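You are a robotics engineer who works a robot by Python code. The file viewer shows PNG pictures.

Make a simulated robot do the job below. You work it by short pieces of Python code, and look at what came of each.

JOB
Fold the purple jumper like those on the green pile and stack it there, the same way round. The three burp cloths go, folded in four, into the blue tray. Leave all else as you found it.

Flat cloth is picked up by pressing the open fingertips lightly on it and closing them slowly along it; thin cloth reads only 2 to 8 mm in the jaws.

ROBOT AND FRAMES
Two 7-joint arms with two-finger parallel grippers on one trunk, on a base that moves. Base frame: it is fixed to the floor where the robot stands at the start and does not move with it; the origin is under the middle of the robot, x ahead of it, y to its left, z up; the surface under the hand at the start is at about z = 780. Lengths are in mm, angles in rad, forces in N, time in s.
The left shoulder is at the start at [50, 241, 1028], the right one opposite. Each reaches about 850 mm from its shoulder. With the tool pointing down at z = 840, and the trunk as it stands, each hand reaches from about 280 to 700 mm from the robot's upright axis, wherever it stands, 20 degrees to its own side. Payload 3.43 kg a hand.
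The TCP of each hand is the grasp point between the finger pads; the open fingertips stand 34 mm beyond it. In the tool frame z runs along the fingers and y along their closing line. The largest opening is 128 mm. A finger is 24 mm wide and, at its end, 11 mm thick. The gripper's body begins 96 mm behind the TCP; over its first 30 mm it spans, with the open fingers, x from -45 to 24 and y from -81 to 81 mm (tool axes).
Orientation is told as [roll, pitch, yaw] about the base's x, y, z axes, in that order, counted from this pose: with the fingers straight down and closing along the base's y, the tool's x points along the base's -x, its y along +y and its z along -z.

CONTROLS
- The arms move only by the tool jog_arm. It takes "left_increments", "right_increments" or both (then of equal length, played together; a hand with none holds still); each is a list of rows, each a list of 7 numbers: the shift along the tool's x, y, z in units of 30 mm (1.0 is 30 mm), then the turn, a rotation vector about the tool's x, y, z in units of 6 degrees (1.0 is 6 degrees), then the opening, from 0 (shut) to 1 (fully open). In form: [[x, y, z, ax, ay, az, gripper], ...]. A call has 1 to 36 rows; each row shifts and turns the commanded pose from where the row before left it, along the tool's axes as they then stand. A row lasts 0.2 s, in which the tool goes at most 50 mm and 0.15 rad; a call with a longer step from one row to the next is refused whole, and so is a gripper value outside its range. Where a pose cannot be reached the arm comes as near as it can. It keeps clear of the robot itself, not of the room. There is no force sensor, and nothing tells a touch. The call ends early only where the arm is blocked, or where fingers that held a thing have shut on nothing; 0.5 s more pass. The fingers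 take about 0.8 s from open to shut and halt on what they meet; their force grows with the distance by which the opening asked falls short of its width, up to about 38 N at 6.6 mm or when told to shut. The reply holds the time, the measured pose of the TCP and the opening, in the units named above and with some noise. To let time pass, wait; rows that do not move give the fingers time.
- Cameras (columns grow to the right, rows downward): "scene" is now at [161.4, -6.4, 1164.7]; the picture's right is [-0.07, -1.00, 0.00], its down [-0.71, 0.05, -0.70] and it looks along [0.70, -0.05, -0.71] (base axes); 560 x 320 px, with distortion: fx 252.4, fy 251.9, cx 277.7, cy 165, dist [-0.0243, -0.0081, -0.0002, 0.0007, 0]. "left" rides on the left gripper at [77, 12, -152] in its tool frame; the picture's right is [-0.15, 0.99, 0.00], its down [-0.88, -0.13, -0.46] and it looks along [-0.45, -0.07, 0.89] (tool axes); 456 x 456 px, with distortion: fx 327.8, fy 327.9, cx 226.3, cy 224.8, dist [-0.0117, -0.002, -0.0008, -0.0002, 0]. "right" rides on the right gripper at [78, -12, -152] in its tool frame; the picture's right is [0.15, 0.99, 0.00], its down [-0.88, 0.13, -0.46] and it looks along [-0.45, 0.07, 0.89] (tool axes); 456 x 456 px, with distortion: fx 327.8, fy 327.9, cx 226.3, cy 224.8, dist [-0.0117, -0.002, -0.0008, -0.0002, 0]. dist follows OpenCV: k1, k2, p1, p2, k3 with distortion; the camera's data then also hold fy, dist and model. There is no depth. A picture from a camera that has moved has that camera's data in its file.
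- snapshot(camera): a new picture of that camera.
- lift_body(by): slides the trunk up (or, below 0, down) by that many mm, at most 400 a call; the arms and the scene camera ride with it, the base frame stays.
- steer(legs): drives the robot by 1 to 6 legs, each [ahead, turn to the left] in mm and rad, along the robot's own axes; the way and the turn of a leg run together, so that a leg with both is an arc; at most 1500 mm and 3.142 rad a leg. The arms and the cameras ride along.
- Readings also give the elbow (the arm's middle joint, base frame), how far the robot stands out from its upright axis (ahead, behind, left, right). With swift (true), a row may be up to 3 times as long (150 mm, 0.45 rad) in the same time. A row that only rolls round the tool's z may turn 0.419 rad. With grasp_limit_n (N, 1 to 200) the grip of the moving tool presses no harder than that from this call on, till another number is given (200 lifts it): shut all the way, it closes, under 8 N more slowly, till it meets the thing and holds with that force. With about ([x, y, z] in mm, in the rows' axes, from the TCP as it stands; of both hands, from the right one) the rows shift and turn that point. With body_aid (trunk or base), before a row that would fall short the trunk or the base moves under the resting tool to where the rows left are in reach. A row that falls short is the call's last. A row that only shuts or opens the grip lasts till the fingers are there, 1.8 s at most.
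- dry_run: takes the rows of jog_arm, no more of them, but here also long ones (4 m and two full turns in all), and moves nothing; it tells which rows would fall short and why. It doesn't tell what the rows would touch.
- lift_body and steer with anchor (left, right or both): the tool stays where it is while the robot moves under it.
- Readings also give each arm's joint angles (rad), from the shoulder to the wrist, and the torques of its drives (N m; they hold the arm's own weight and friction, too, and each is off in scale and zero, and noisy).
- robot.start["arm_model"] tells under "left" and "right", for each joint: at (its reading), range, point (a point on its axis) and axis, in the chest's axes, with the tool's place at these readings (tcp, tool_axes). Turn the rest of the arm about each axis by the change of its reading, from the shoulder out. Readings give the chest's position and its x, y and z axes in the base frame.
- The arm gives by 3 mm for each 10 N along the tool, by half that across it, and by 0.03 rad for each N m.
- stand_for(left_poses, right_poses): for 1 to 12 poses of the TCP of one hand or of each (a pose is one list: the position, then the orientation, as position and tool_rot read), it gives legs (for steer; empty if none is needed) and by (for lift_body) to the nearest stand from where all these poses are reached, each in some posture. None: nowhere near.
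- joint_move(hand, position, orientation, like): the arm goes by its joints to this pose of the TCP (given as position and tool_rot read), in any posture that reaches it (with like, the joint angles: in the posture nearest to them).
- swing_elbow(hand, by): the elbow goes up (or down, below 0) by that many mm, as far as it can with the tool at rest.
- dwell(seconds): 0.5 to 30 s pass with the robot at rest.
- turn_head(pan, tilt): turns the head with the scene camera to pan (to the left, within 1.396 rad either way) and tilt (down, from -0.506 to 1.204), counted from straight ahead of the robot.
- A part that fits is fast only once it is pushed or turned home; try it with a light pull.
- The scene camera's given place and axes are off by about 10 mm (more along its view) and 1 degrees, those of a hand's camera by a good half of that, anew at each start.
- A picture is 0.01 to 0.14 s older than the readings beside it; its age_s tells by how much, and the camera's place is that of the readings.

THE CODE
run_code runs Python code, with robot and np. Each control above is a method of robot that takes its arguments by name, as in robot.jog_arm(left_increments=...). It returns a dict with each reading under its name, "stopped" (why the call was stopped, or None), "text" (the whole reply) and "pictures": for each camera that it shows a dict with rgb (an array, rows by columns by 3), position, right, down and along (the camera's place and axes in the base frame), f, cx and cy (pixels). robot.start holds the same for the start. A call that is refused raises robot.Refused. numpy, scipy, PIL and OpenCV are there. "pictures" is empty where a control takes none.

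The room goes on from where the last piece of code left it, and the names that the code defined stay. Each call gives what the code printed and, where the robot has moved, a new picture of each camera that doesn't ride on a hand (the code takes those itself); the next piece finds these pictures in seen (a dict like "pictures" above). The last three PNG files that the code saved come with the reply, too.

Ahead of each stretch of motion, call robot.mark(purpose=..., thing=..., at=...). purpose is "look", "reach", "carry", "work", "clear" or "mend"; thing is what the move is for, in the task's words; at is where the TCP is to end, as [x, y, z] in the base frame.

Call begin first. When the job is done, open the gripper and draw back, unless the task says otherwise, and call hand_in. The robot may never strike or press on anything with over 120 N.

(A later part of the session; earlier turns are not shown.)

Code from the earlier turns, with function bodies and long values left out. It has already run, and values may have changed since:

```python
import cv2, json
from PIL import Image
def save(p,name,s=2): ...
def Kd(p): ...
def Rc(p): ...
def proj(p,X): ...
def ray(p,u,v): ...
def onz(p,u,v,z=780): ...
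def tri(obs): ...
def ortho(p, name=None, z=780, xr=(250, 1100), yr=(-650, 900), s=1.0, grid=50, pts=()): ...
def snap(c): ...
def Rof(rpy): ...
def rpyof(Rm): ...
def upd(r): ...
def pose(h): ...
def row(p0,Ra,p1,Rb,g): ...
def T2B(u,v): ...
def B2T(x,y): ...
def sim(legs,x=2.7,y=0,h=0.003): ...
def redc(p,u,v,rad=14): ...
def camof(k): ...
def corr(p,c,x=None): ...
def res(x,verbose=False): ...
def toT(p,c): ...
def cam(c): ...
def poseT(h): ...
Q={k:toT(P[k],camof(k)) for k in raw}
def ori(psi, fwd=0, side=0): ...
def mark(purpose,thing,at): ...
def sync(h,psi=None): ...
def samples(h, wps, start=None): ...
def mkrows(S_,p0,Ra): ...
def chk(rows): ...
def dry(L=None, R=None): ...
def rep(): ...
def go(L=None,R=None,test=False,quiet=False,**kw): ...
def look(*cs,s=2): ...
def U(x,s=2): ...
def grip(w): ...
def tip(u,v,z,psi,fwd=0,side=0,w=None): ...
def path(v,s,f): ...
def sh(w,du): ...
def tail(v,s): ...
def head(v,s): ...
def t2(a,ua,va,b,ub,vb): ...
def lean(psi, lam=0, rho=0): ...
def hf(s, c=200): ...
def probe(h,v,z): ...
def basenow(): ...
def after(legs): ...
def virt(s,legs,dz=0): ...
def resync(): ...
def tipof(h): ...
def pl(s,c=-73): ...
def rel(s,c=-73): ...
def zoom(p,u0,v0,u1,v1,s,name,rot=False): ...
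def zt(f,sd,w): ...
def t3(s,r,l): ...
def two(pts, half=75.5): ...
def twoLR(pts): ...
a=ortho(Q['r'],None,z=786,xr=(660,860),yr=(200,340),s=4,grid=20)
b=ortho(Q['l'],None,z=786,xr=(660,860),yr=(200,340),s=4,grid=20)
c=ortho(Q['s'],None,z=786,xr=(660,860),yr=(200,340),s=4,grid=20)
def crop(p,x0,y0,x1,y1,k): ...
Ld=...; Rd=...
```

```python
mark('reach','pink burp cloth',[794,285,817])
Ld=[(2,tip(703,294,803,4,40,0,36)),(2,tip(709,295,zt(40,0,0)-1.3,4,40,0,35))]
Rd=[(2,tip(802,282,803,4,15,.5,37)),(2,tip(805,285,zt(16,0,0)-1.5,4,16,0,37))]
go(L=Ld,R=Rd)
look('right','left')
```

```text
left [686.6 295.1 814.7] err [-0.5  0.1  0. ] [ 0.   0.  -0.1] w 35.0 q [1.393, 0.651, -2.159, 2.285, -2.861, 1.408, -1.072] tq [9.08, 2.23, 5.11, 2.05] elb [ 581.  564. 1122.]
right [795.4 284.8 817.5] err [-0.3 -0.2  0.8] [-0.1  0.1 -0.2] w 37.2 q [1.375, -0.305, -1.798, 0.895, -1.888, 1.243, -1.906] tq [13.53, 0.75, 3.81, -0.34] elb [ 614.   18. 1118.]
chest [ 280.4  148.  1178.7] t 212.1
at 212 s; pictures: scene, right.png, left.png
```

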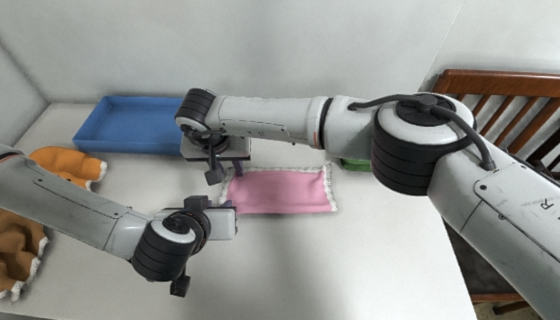

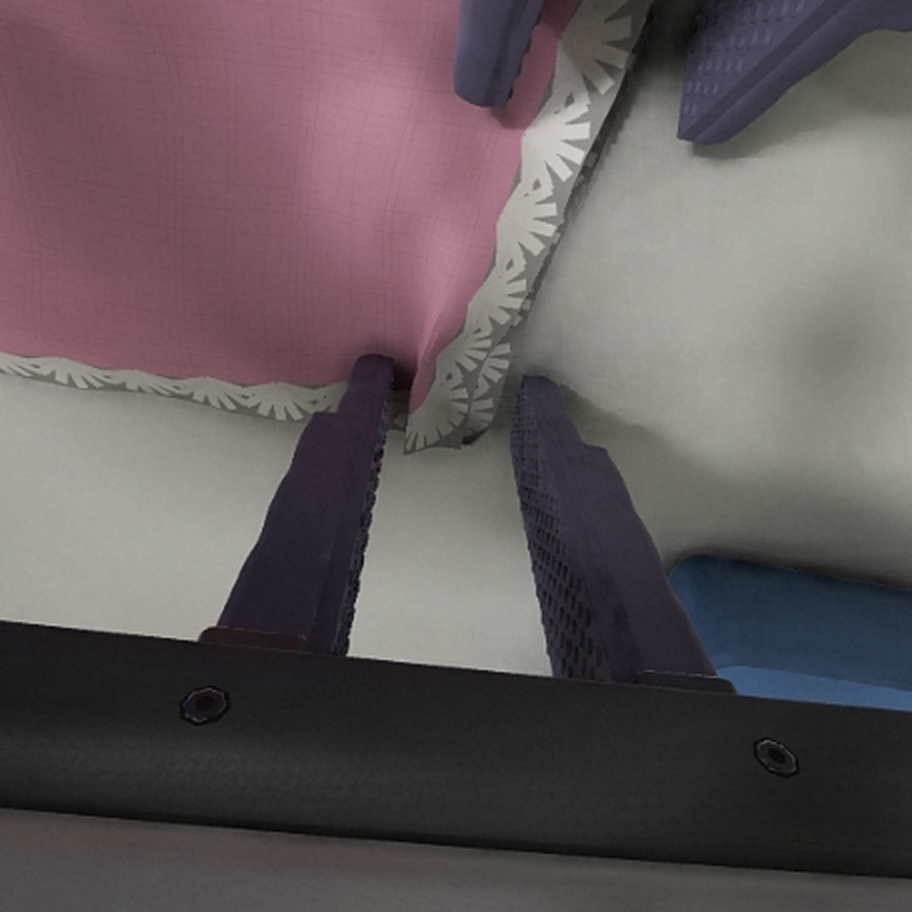

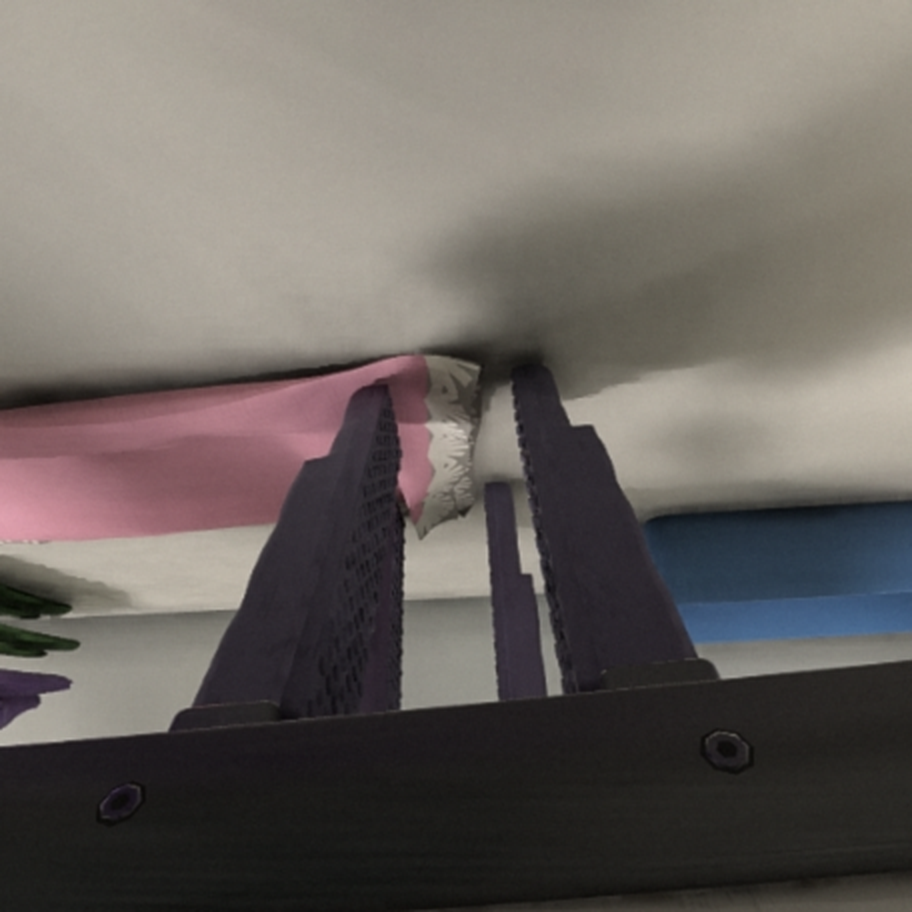

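```python
mark('work','pink burp cloth',[794,281,817])
go(L=[(6,tip(709,291,zt(40,0,0)-2.0,4,40,0,0))],R=[(6,tip(805,281,zt(16,0,0)-1.5,4,16,0,0))])
look('scene','right','left')
```

```text
left [686.5 291.8 815. ] err [-0.6  0.8  1. ] [ 0.2 -0.4 -0. ] w 8.0 q [1.386, 0.637, -2.154, 2.281, -2.862, 1.426, -1.068] tq [8.48, 1.96, 3.92, 1.62] elb [ 584.  560. 1120.]
right [795.1 280.8 817.9] err [-0.6 -0.2  1.2] [-0.1  0.1  0. ] w 3.5 q [1.381, -0.288, -1.799, 0.922, -1.89, 1.243, -1.897] tq [14.3, 1.37, 3.82, -1.18] elb [ 616.   13. 1119.]
chest [ 280.2  148.  1178.5] t 224.2
at 224 s; pictures: scene, scene.png, right.png, left.png
```

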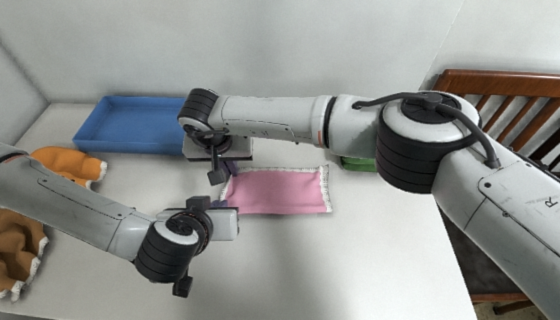

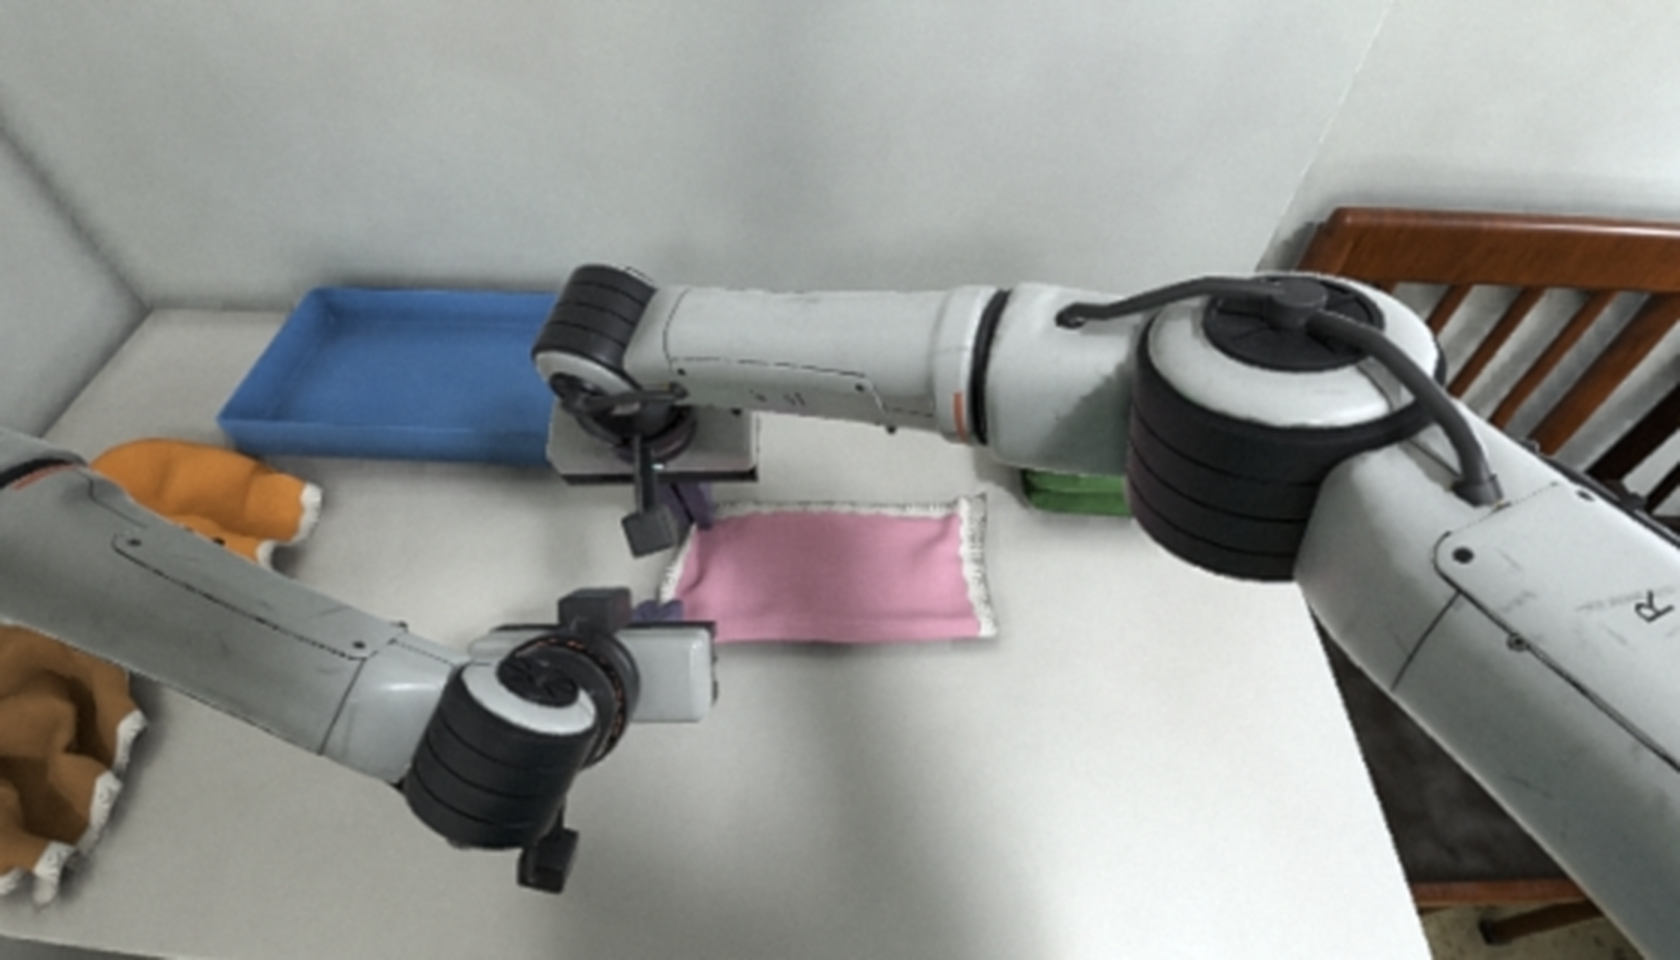

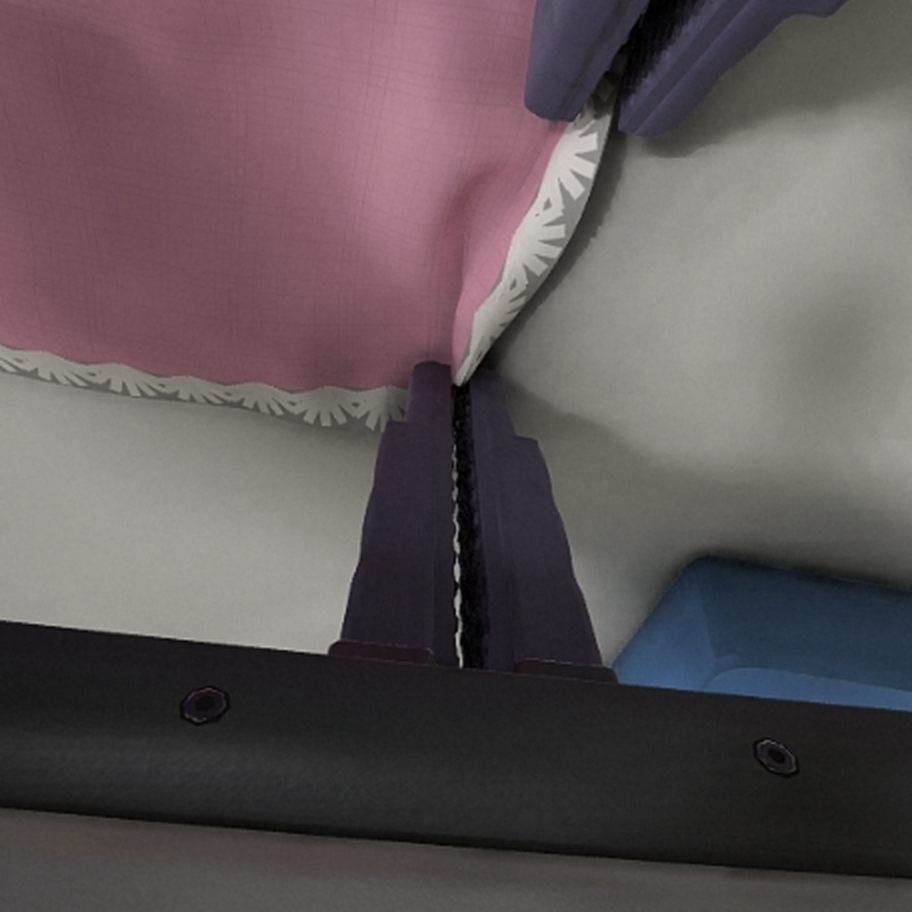

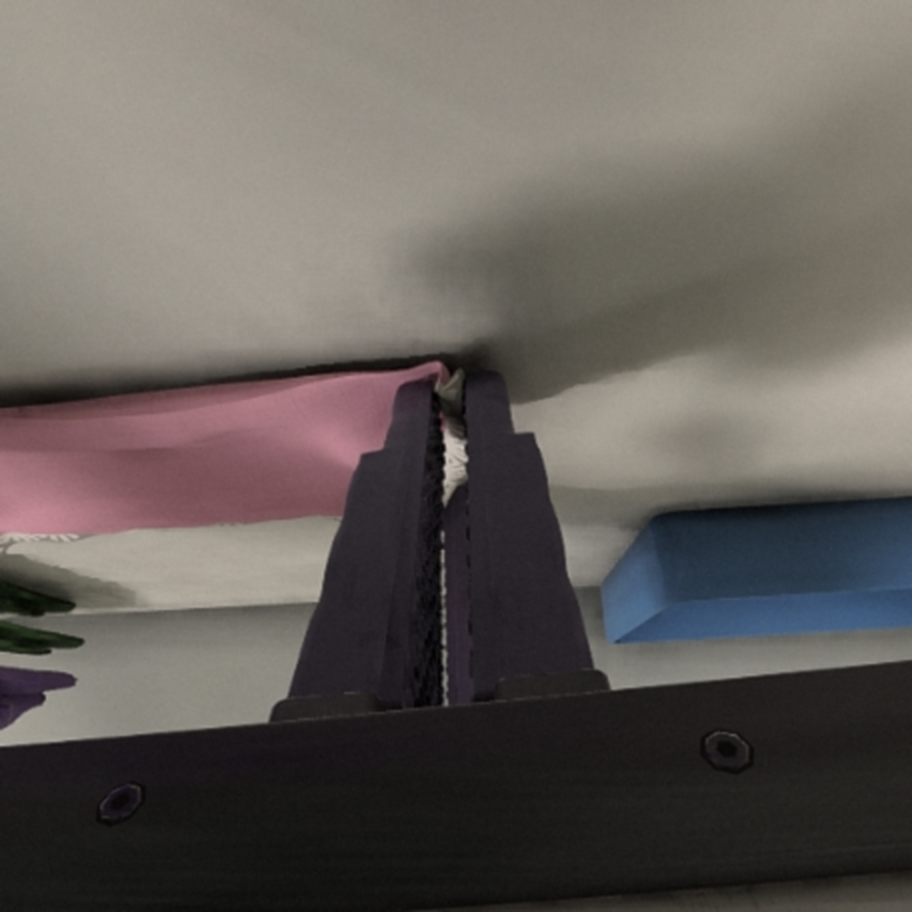

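```python
mark('work','pink burp cloth',[800,150,930])
La=[(2,tip(709,284,822,4,40,0)),(2,tip(711,255,868,4,39,2)),(2,tip(714,205,897,4,38,5)),(2,tip(718,150,898,4,37,8))]
Ra=[(2,tip(805,274,818,4,16,0)),(2,tip(807,247,864,4,15,2)),(2,tip(810,200,893,4,14,5)),(2,tip(814,148,894,4,13,8))]
Lb=[(2,tip(721,100,870,4,36,12)),(2,tip(724,70,830,4,35,15)),(2,tip(725,60,808,4,35,15))]
Rb=[(2,tip(817,103,866,4,12,11)),(2,tip(819,75,826,4,12,13)),(2,tip(820,66,802,4,12,14))]
go(L=La+Lb,R=Ra+Rb,test=True)
go(L=La,R=Ra)
look('scene','right','left')
```

```text
rows 14 {'left': (np.float64(30.3), np.float64(0.036)), 'right': (np.float64(29.3), np.float64(0.03))}
every row is in reach
left [696.9 146.9 924.7] err [-0.7  0.7 -0.2] [ 0.2 -0.   0.1] w 7.8 q [1.566, 0.103, -1.794, 2.026, -2.232, 1.731, -1.171] tq [11.26, 1.88, 6.81, -0.12] elb [ 641.  401. 1172.]
right [805.9 143.9 926.7] err [-0.5  0.5 -0.1] [-0.3 -0.2  0.2] w 3.5 q [1.564, 0.29, -1.639, 1.52, -1.752, 1.3, -1.939] tq [16.45, 2.26, 6.36, -1.23] elb [ 633. -163. 1175.]
chest [ 280.6  148.5 1178.5] t 226.3
at 227 s; pictures: scene, scene.png, right.png, left.png
```

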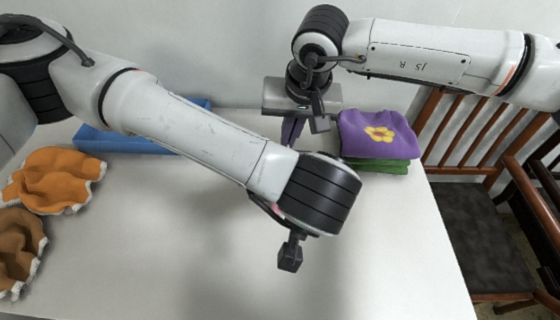

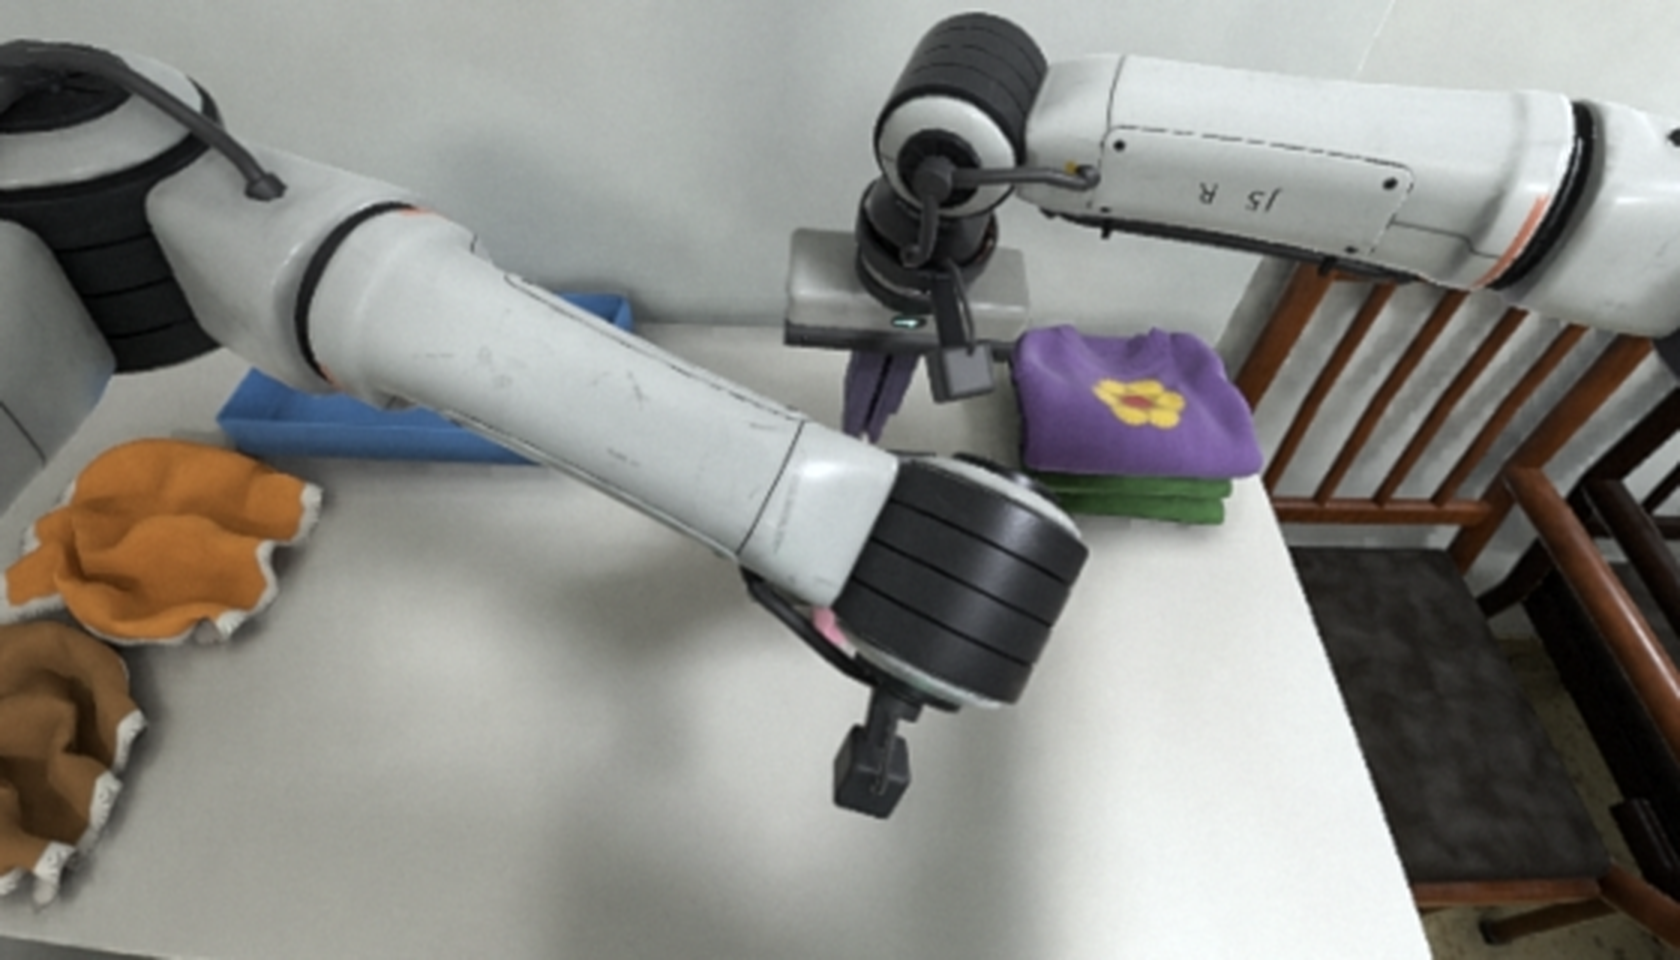

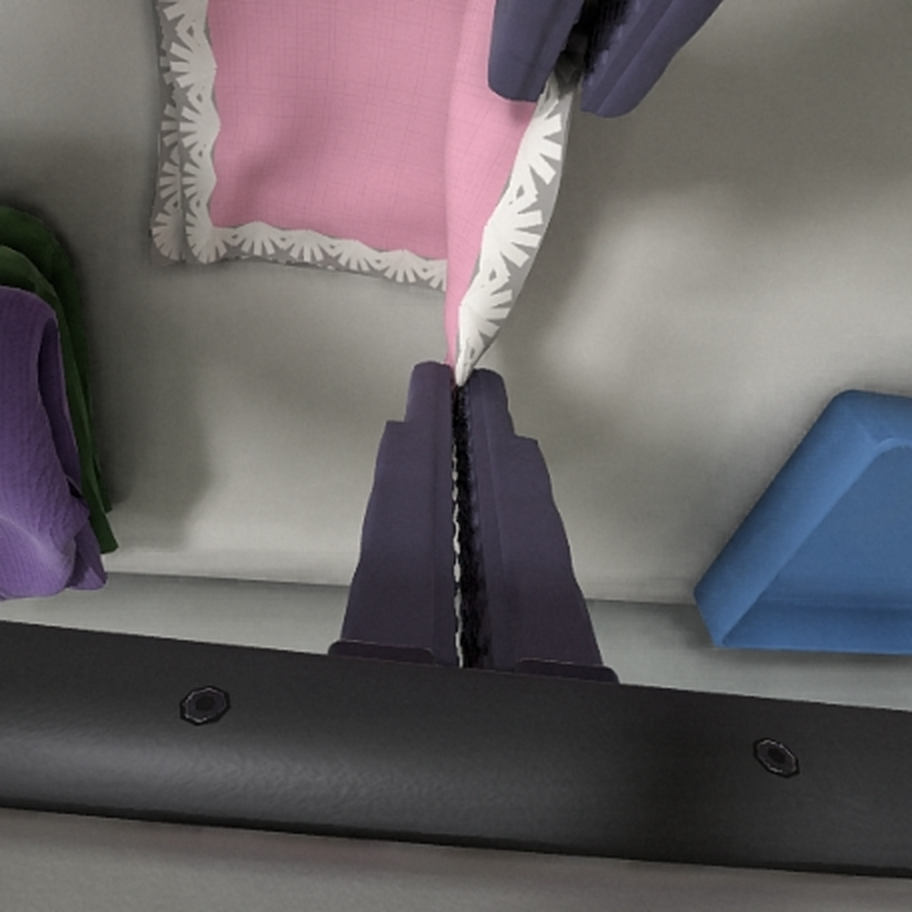

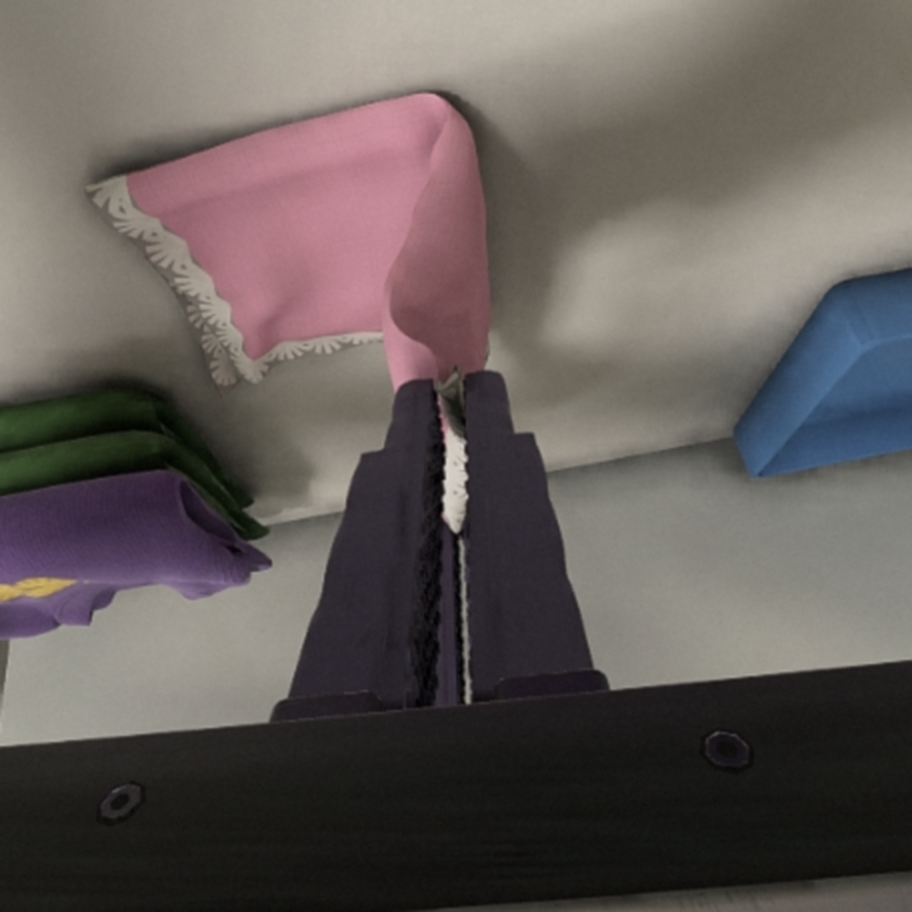

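```python
a=ortho(Q['r'],None,z=785,xr=(660,880),yr=(0,220),s=3.6,grid=20)
b=ortho(Q['l'],None,z=785,xr=(660,880),yr=(0,220),s=3.6,grid=20)
Image.fromarray(np.hstack([a,b])).save('o1.png')
```

```text
at 227 s; pictures: o1.png
```

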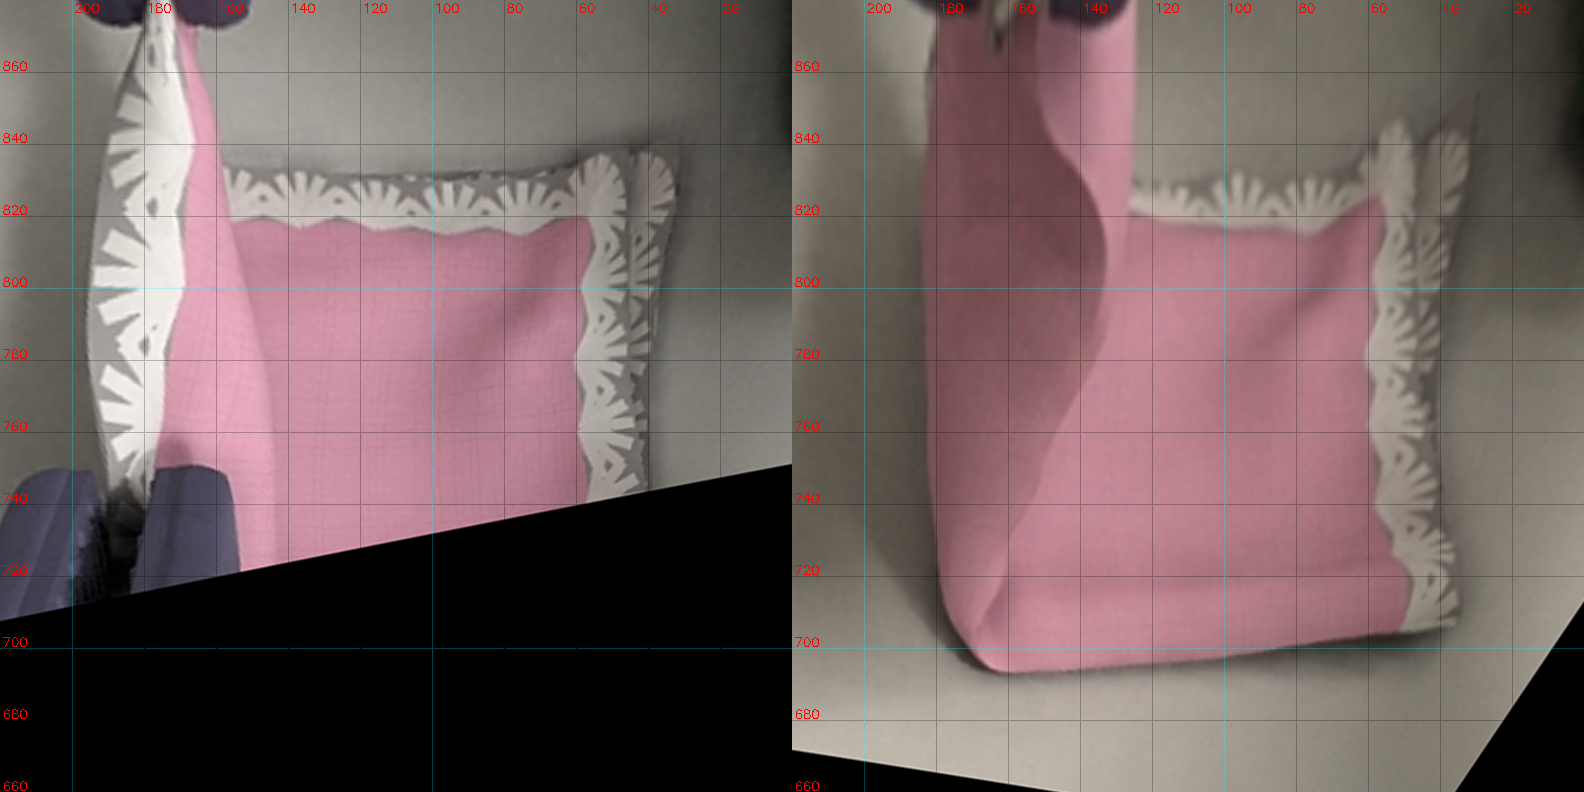

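```python
mark('work','pink burp cloth',[812,55,834])
Lb=[(2,tip(721,102,873,4,37,13)),(2,tip(724,70,835,4,37,18)),(2,tip(725,57,810,4,37,20))]
Rb=[(2,tip(816,103,868,4,13,12)),(2,tip(817,73,829,4,13,16)),(2,tip(817,60,803,4,13,18))]
go(L=Lb,R=Rb)
look('scene','right','left')
```

```text
left hand would fall short: row 5 (row 5: the arm would meet the robot's body; short by 7.0 mm and 0.017 rad; the last pose is in reach with the trunk moved by -100.0 mm; with body_aid the robot looks for a place from which the rows are in reach)
Traceback (most recent call last):
  File "code83", line 4, in <module>
    go(L=Lb,R=Rb)
    ~~^^^^^^^^^^^
  File "code12", line 55, in go
    if short and not kw.pop('force',False): print(d['text']); raise Exception('falls short')
                                                              ^^^^^^^^^^^^^^^^^^^^^^^^^^^^^^
Exception: falls short
at 227 s; pictures: scene
```

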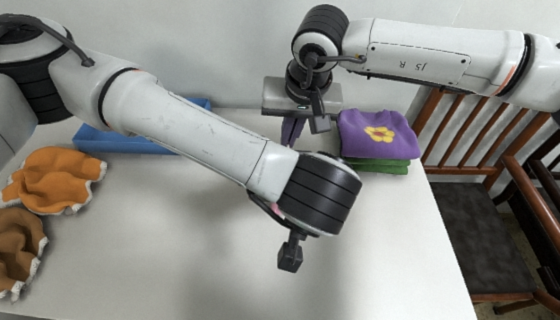

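```python
Lb=[(2,tip(721,102,873,4,37,11)),(2,tip(724,70,835,4,36,13)),(2,tip(725,57,810,4,36,13))]
Rb=[(2,tip(816,103,868,4,13,11)),(2,tip(817,73,829,4,12,14)),(2,tip(817,60,803,4,12,15))]
go(L=Lb,R=Rb)
look('scene','right','left')
```

```text
left [704.5  50.8 835.8] err [-0.5 -0.  -1. ] [ 0.2 -0.2  0. ] w 7.8 q [1.398, -0.278, -1.939, 1.494, -2.272, 1.627, -1.241] tq [11.82, 0.6, 6.76, -0.01] elb [ 619.  286. 1121.]
right [809.9  50.8 835.3] err [ 0.  -0.6  0.2] [-0.1  0.  -0. ] w 3.5 q [1.368, 0.592, -1.669, 1.595, -1.803, 1.037, -2.135] tq [15.35, 2.22, 6.34, 0.15] elb [ 593. -250. 1123.]
chest [ 280.7  148.1 1178.5] t 228.3
at 228 s; pictures: scene, scene.png, right.png, left.png
```

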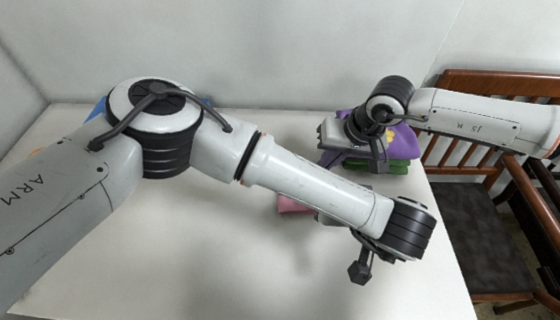

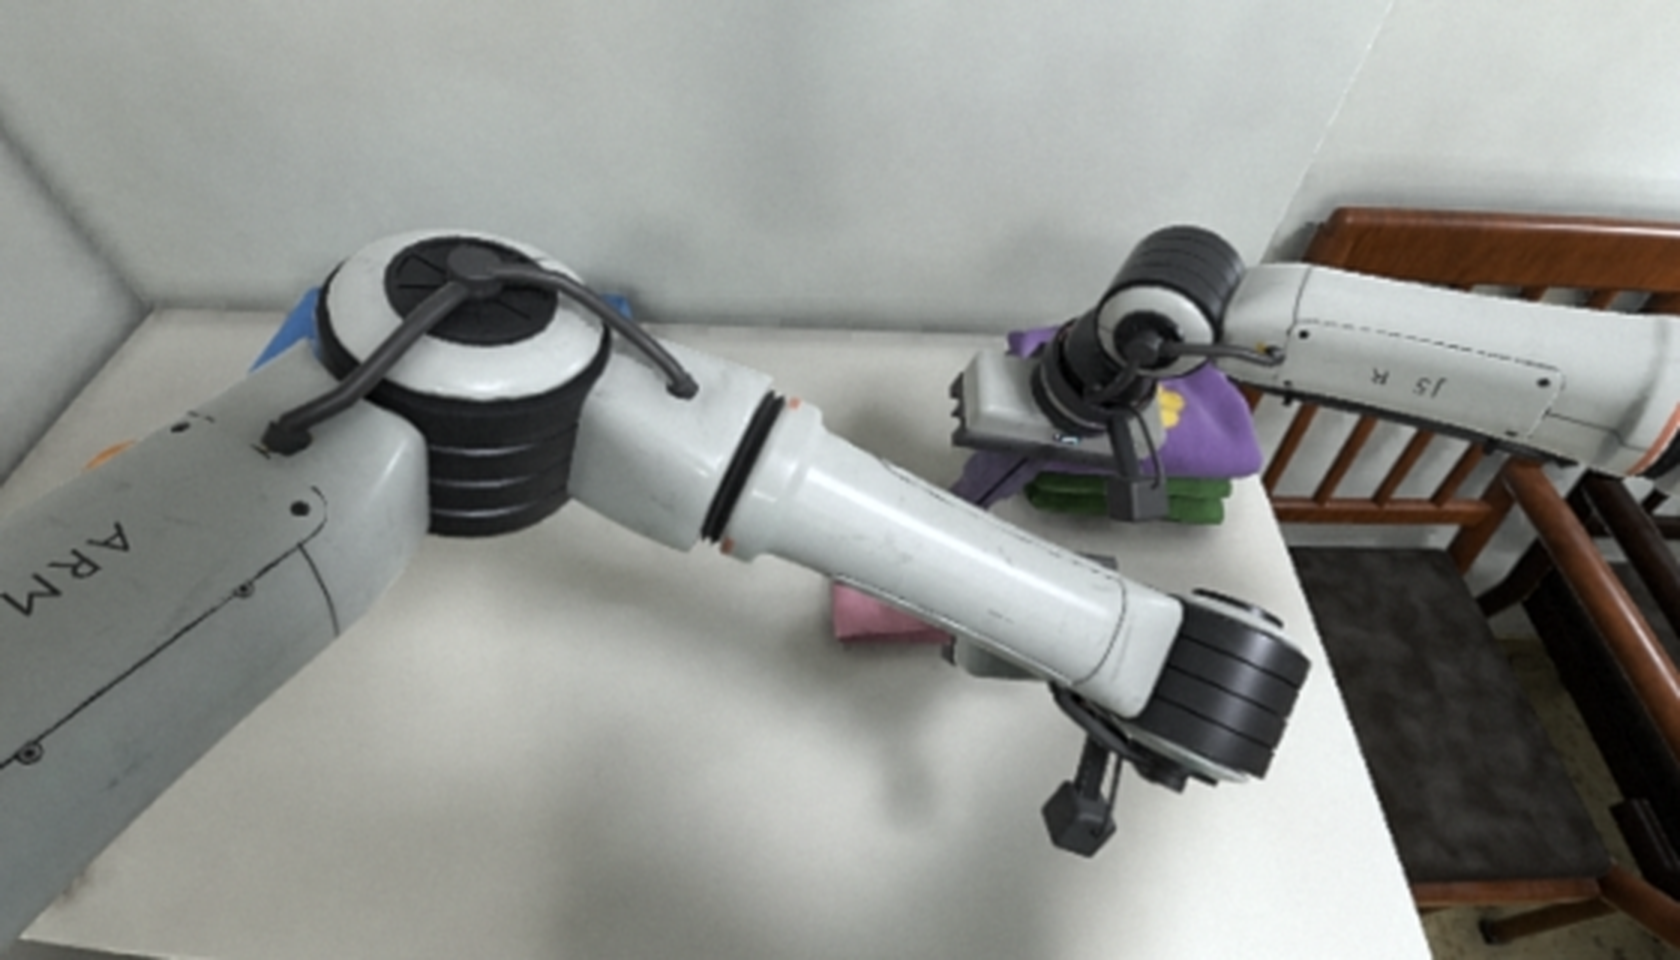

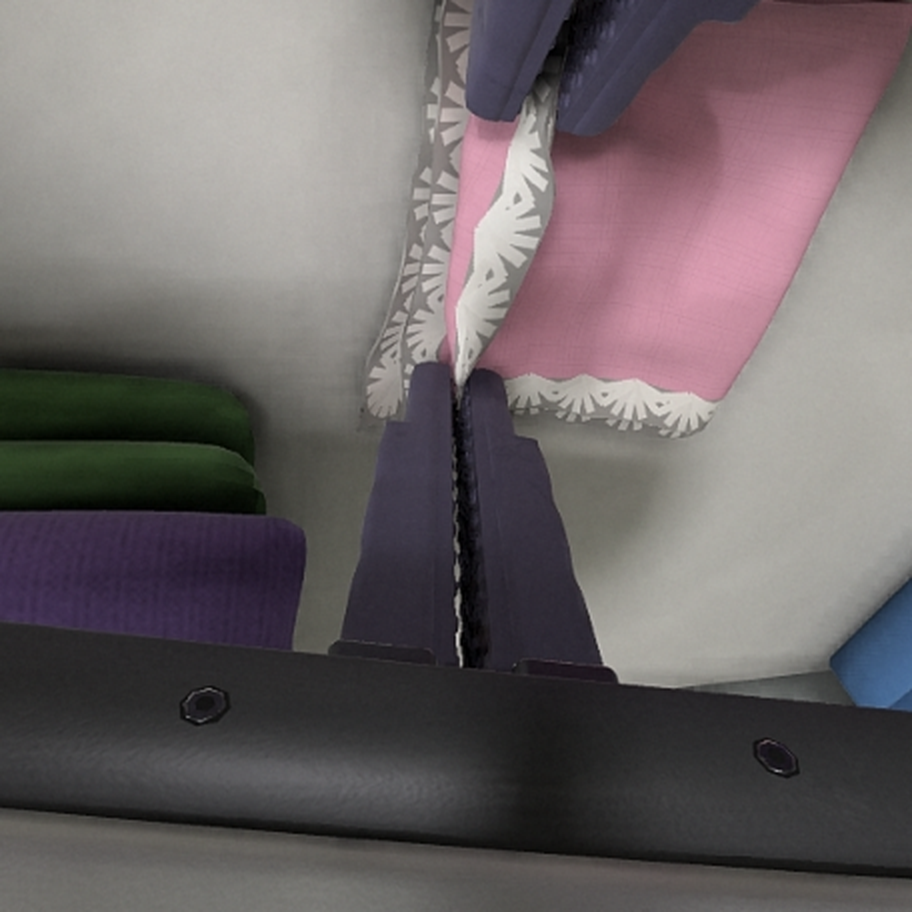

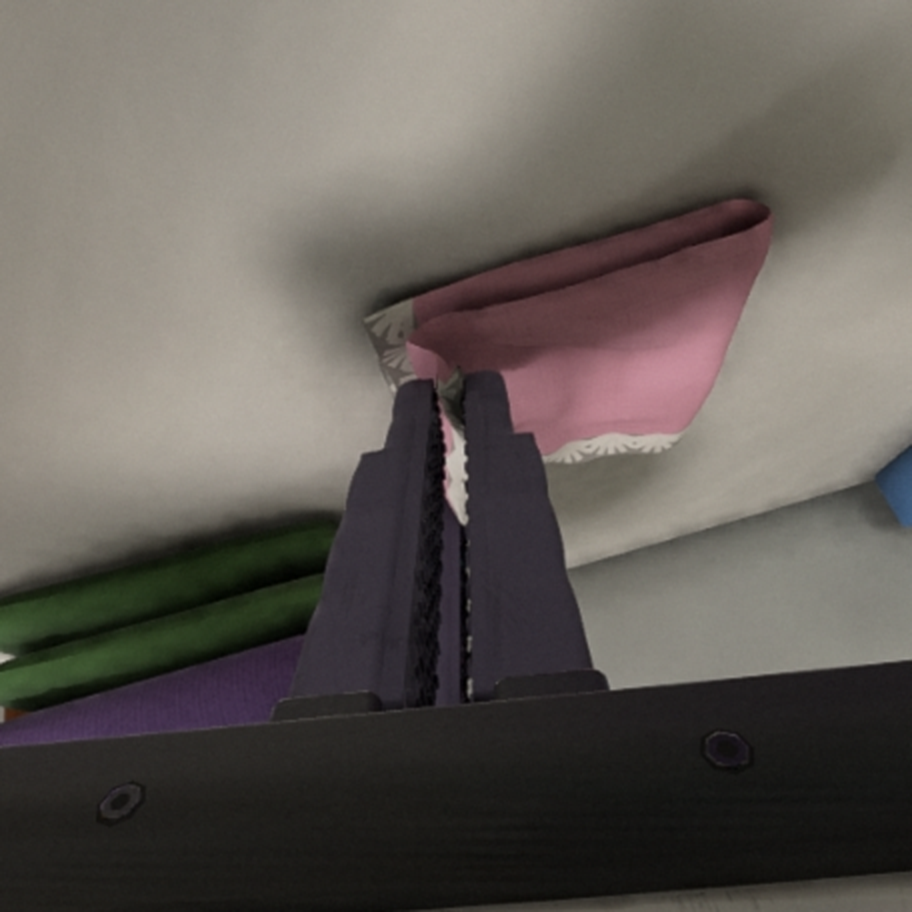

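```python
mark('clear','pink burp cloth',[790,35,880])
Lc=[(3,tip(725,52,809,4,36,11,20)),(3,tip(724,28,809,4,36,4,20)),(2,tip(718,22,832,4,35,1,22))]
Rc=[(3,tip(816,55,802,4,12,12,17)),(3,tip(808,31,803,4,12,4,17)),(2,tip(800,28,828,4,11,1,17))]
go(L=Lc,R=Rc)
look('scene','right','left')
```

```text
left [698.9  21.7 859.6] err [ 0.4  0.2 -0.2] [ 0.1 -0.1  0.1] w 22.8 q [1.421, -0.22, -1.854, 1.592, -2.309, 1.543, -1.143] tq [11.26, -0.42, 6.92, -0.33] elb [ 625.  302. 1128.]
right [793.2  26.8 861.7] err [-0.3 -0.6  0.3] [-0.1 -0.1  0. ] w 17.0 q [1.485, 0.538, -1.724, 1.658, -1.836, 1.288, -2.037] tq [14.76, 1.77, 6.44, -0.72] elb [ 606. -235. 1152.]
chest [ 280.7  148.  1178.5] t 230.5
Traceback (most recent call last):
  File "code13", line 8, in look
    Q[c[0]]=cam(c); save(Q[c[0]],c+'.png',3 if c=='scene' else s)
            ~~~^^^
  File "code11", line 8, in cam
    def cam(c): return toT(snap(c),c)
                       ~~~^^^^^^^^^^^
  File "code11", line 5, in toT
    q=corr(p,c)
  File "code10", line 6, in corr
    q=dict(p); M=Rc(p); u_,s_,vt=np.linalg.svd(M); M=u_@vt
                 ~~^^^
TypeError: 'list' object is not callable
at 231 s; pictures: scene
```

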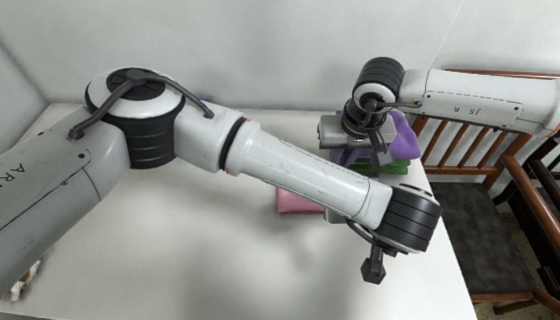

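```python
import linecache
def Rc(p): return np.array([p['right'],p['down'],p['along']],float)
look('scene','right','left')
```

```text
at 231 s; pictures: scene.png, right.png, left.png
```

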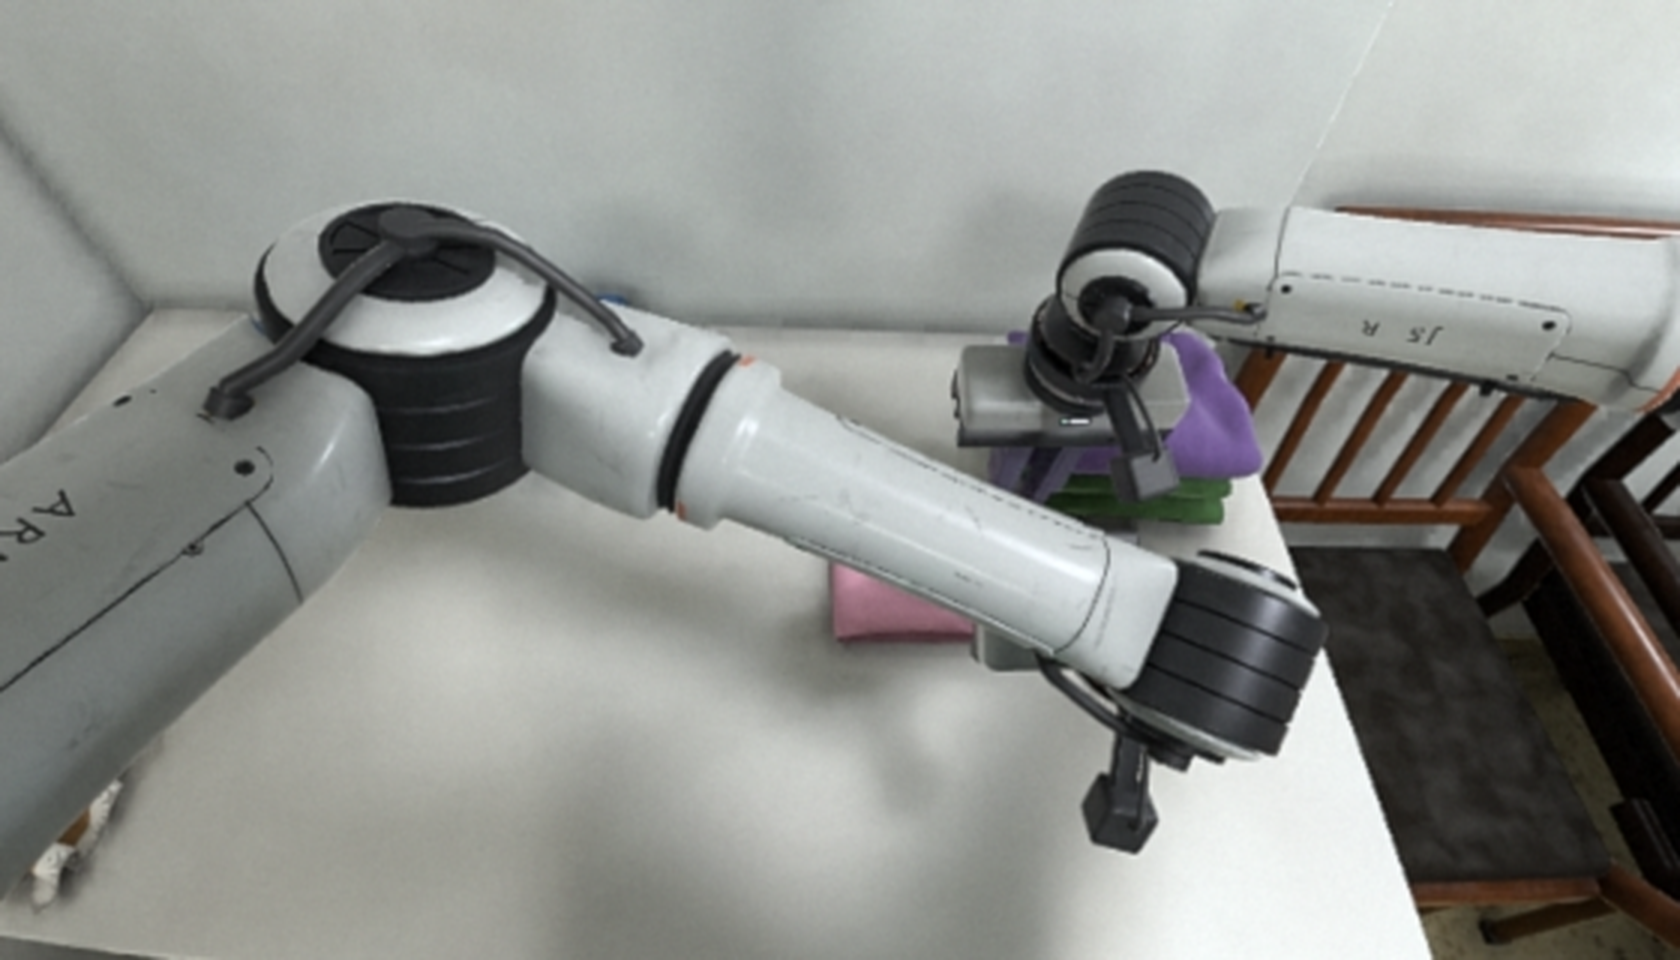

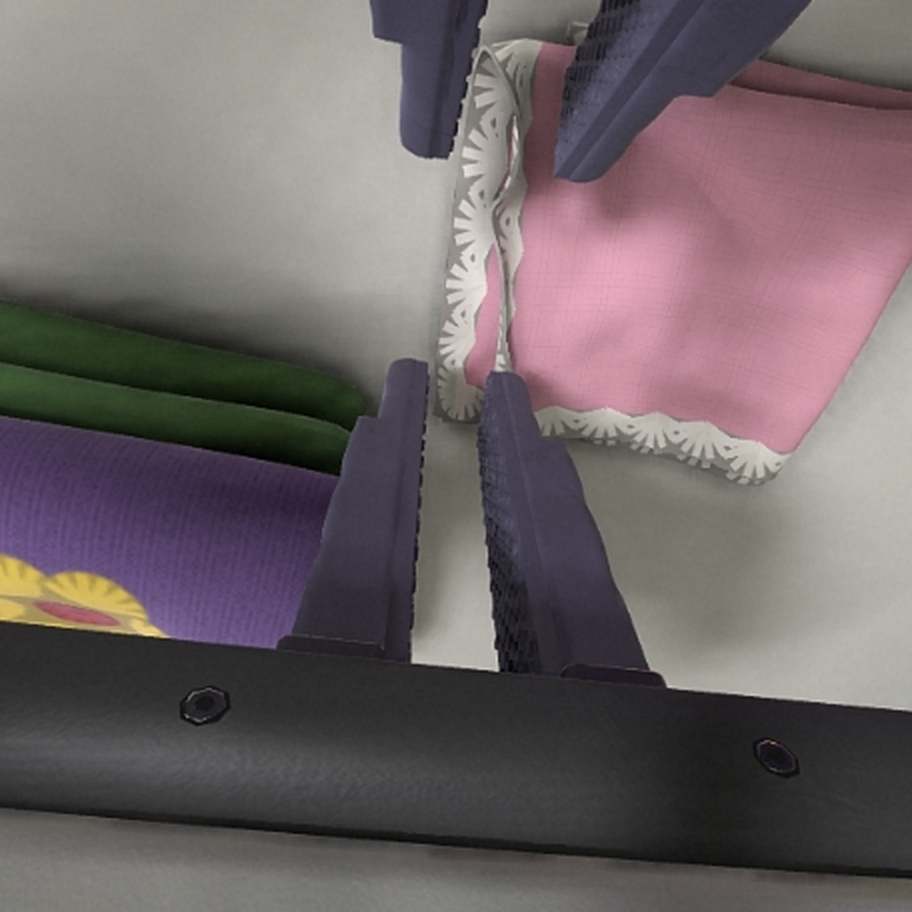

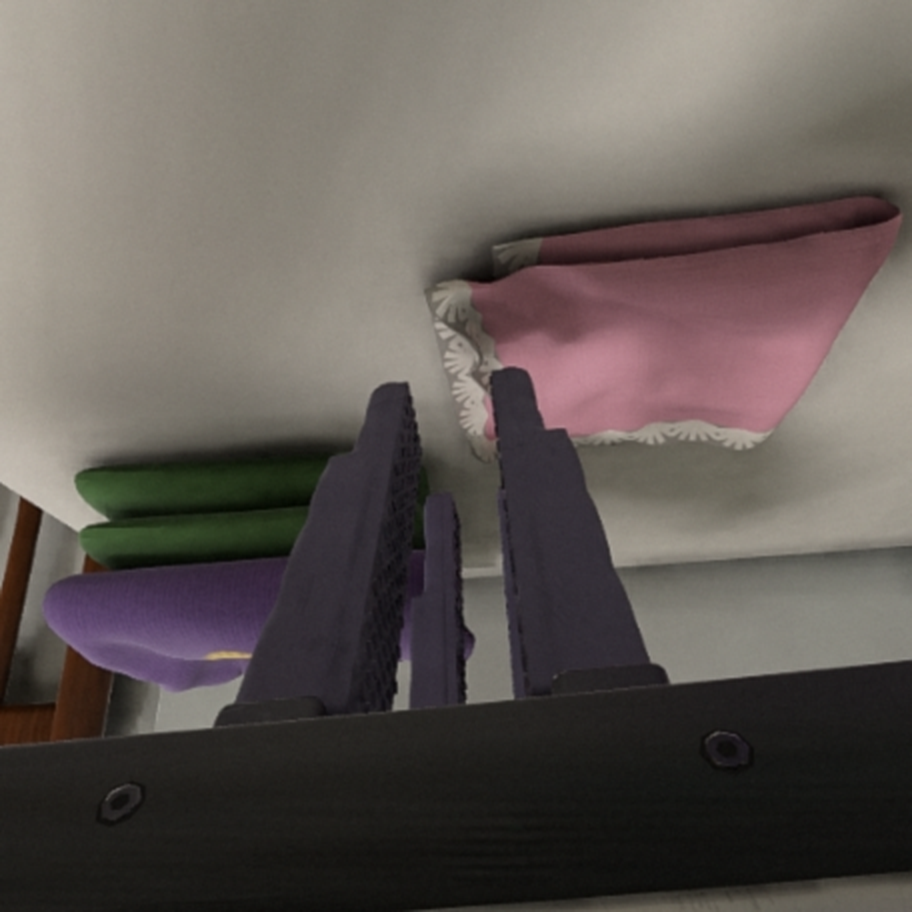

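```python
a=ortho(Q['r'],None,z=797,xr=(660,880),yr=(-10,210),s=3.6,grid=20)
b=ortho(Q['l'],None,z=797,xr=(660,880),yr=(-10,210),s=3.6,grid=20)
Image.fromarray(np.hstack([a,b])).save('o1.png')
t2('r',484,45,'l',428,290)
t2('r',572,25,'l',495,246)
t2('r',770,483,'l',752,447)
t2('s',838,634,'l',897,215)
t2('r',445,420,'l',480,460)
```

```text
[709.6  16.1 791.8] [array([0.2, 0.1]), array([-0.2, -0. ])]
[700.6  38.7 784.3] [array([-0.4, -0.2]), array([0.4, 0. ])]
[831.1 161.4 797.8] [array([-2.3, -1. ]), array([2. , 0.7])]
[697.5 158.6 790.2] [array([-0.3,  0.6]), array([-1.9,  2.6])]
[834.8  30.4 790.7] [array([-0.2, -0.1]), array([0.2, 0. ])]
at 231 s; pictures: o1.png
```

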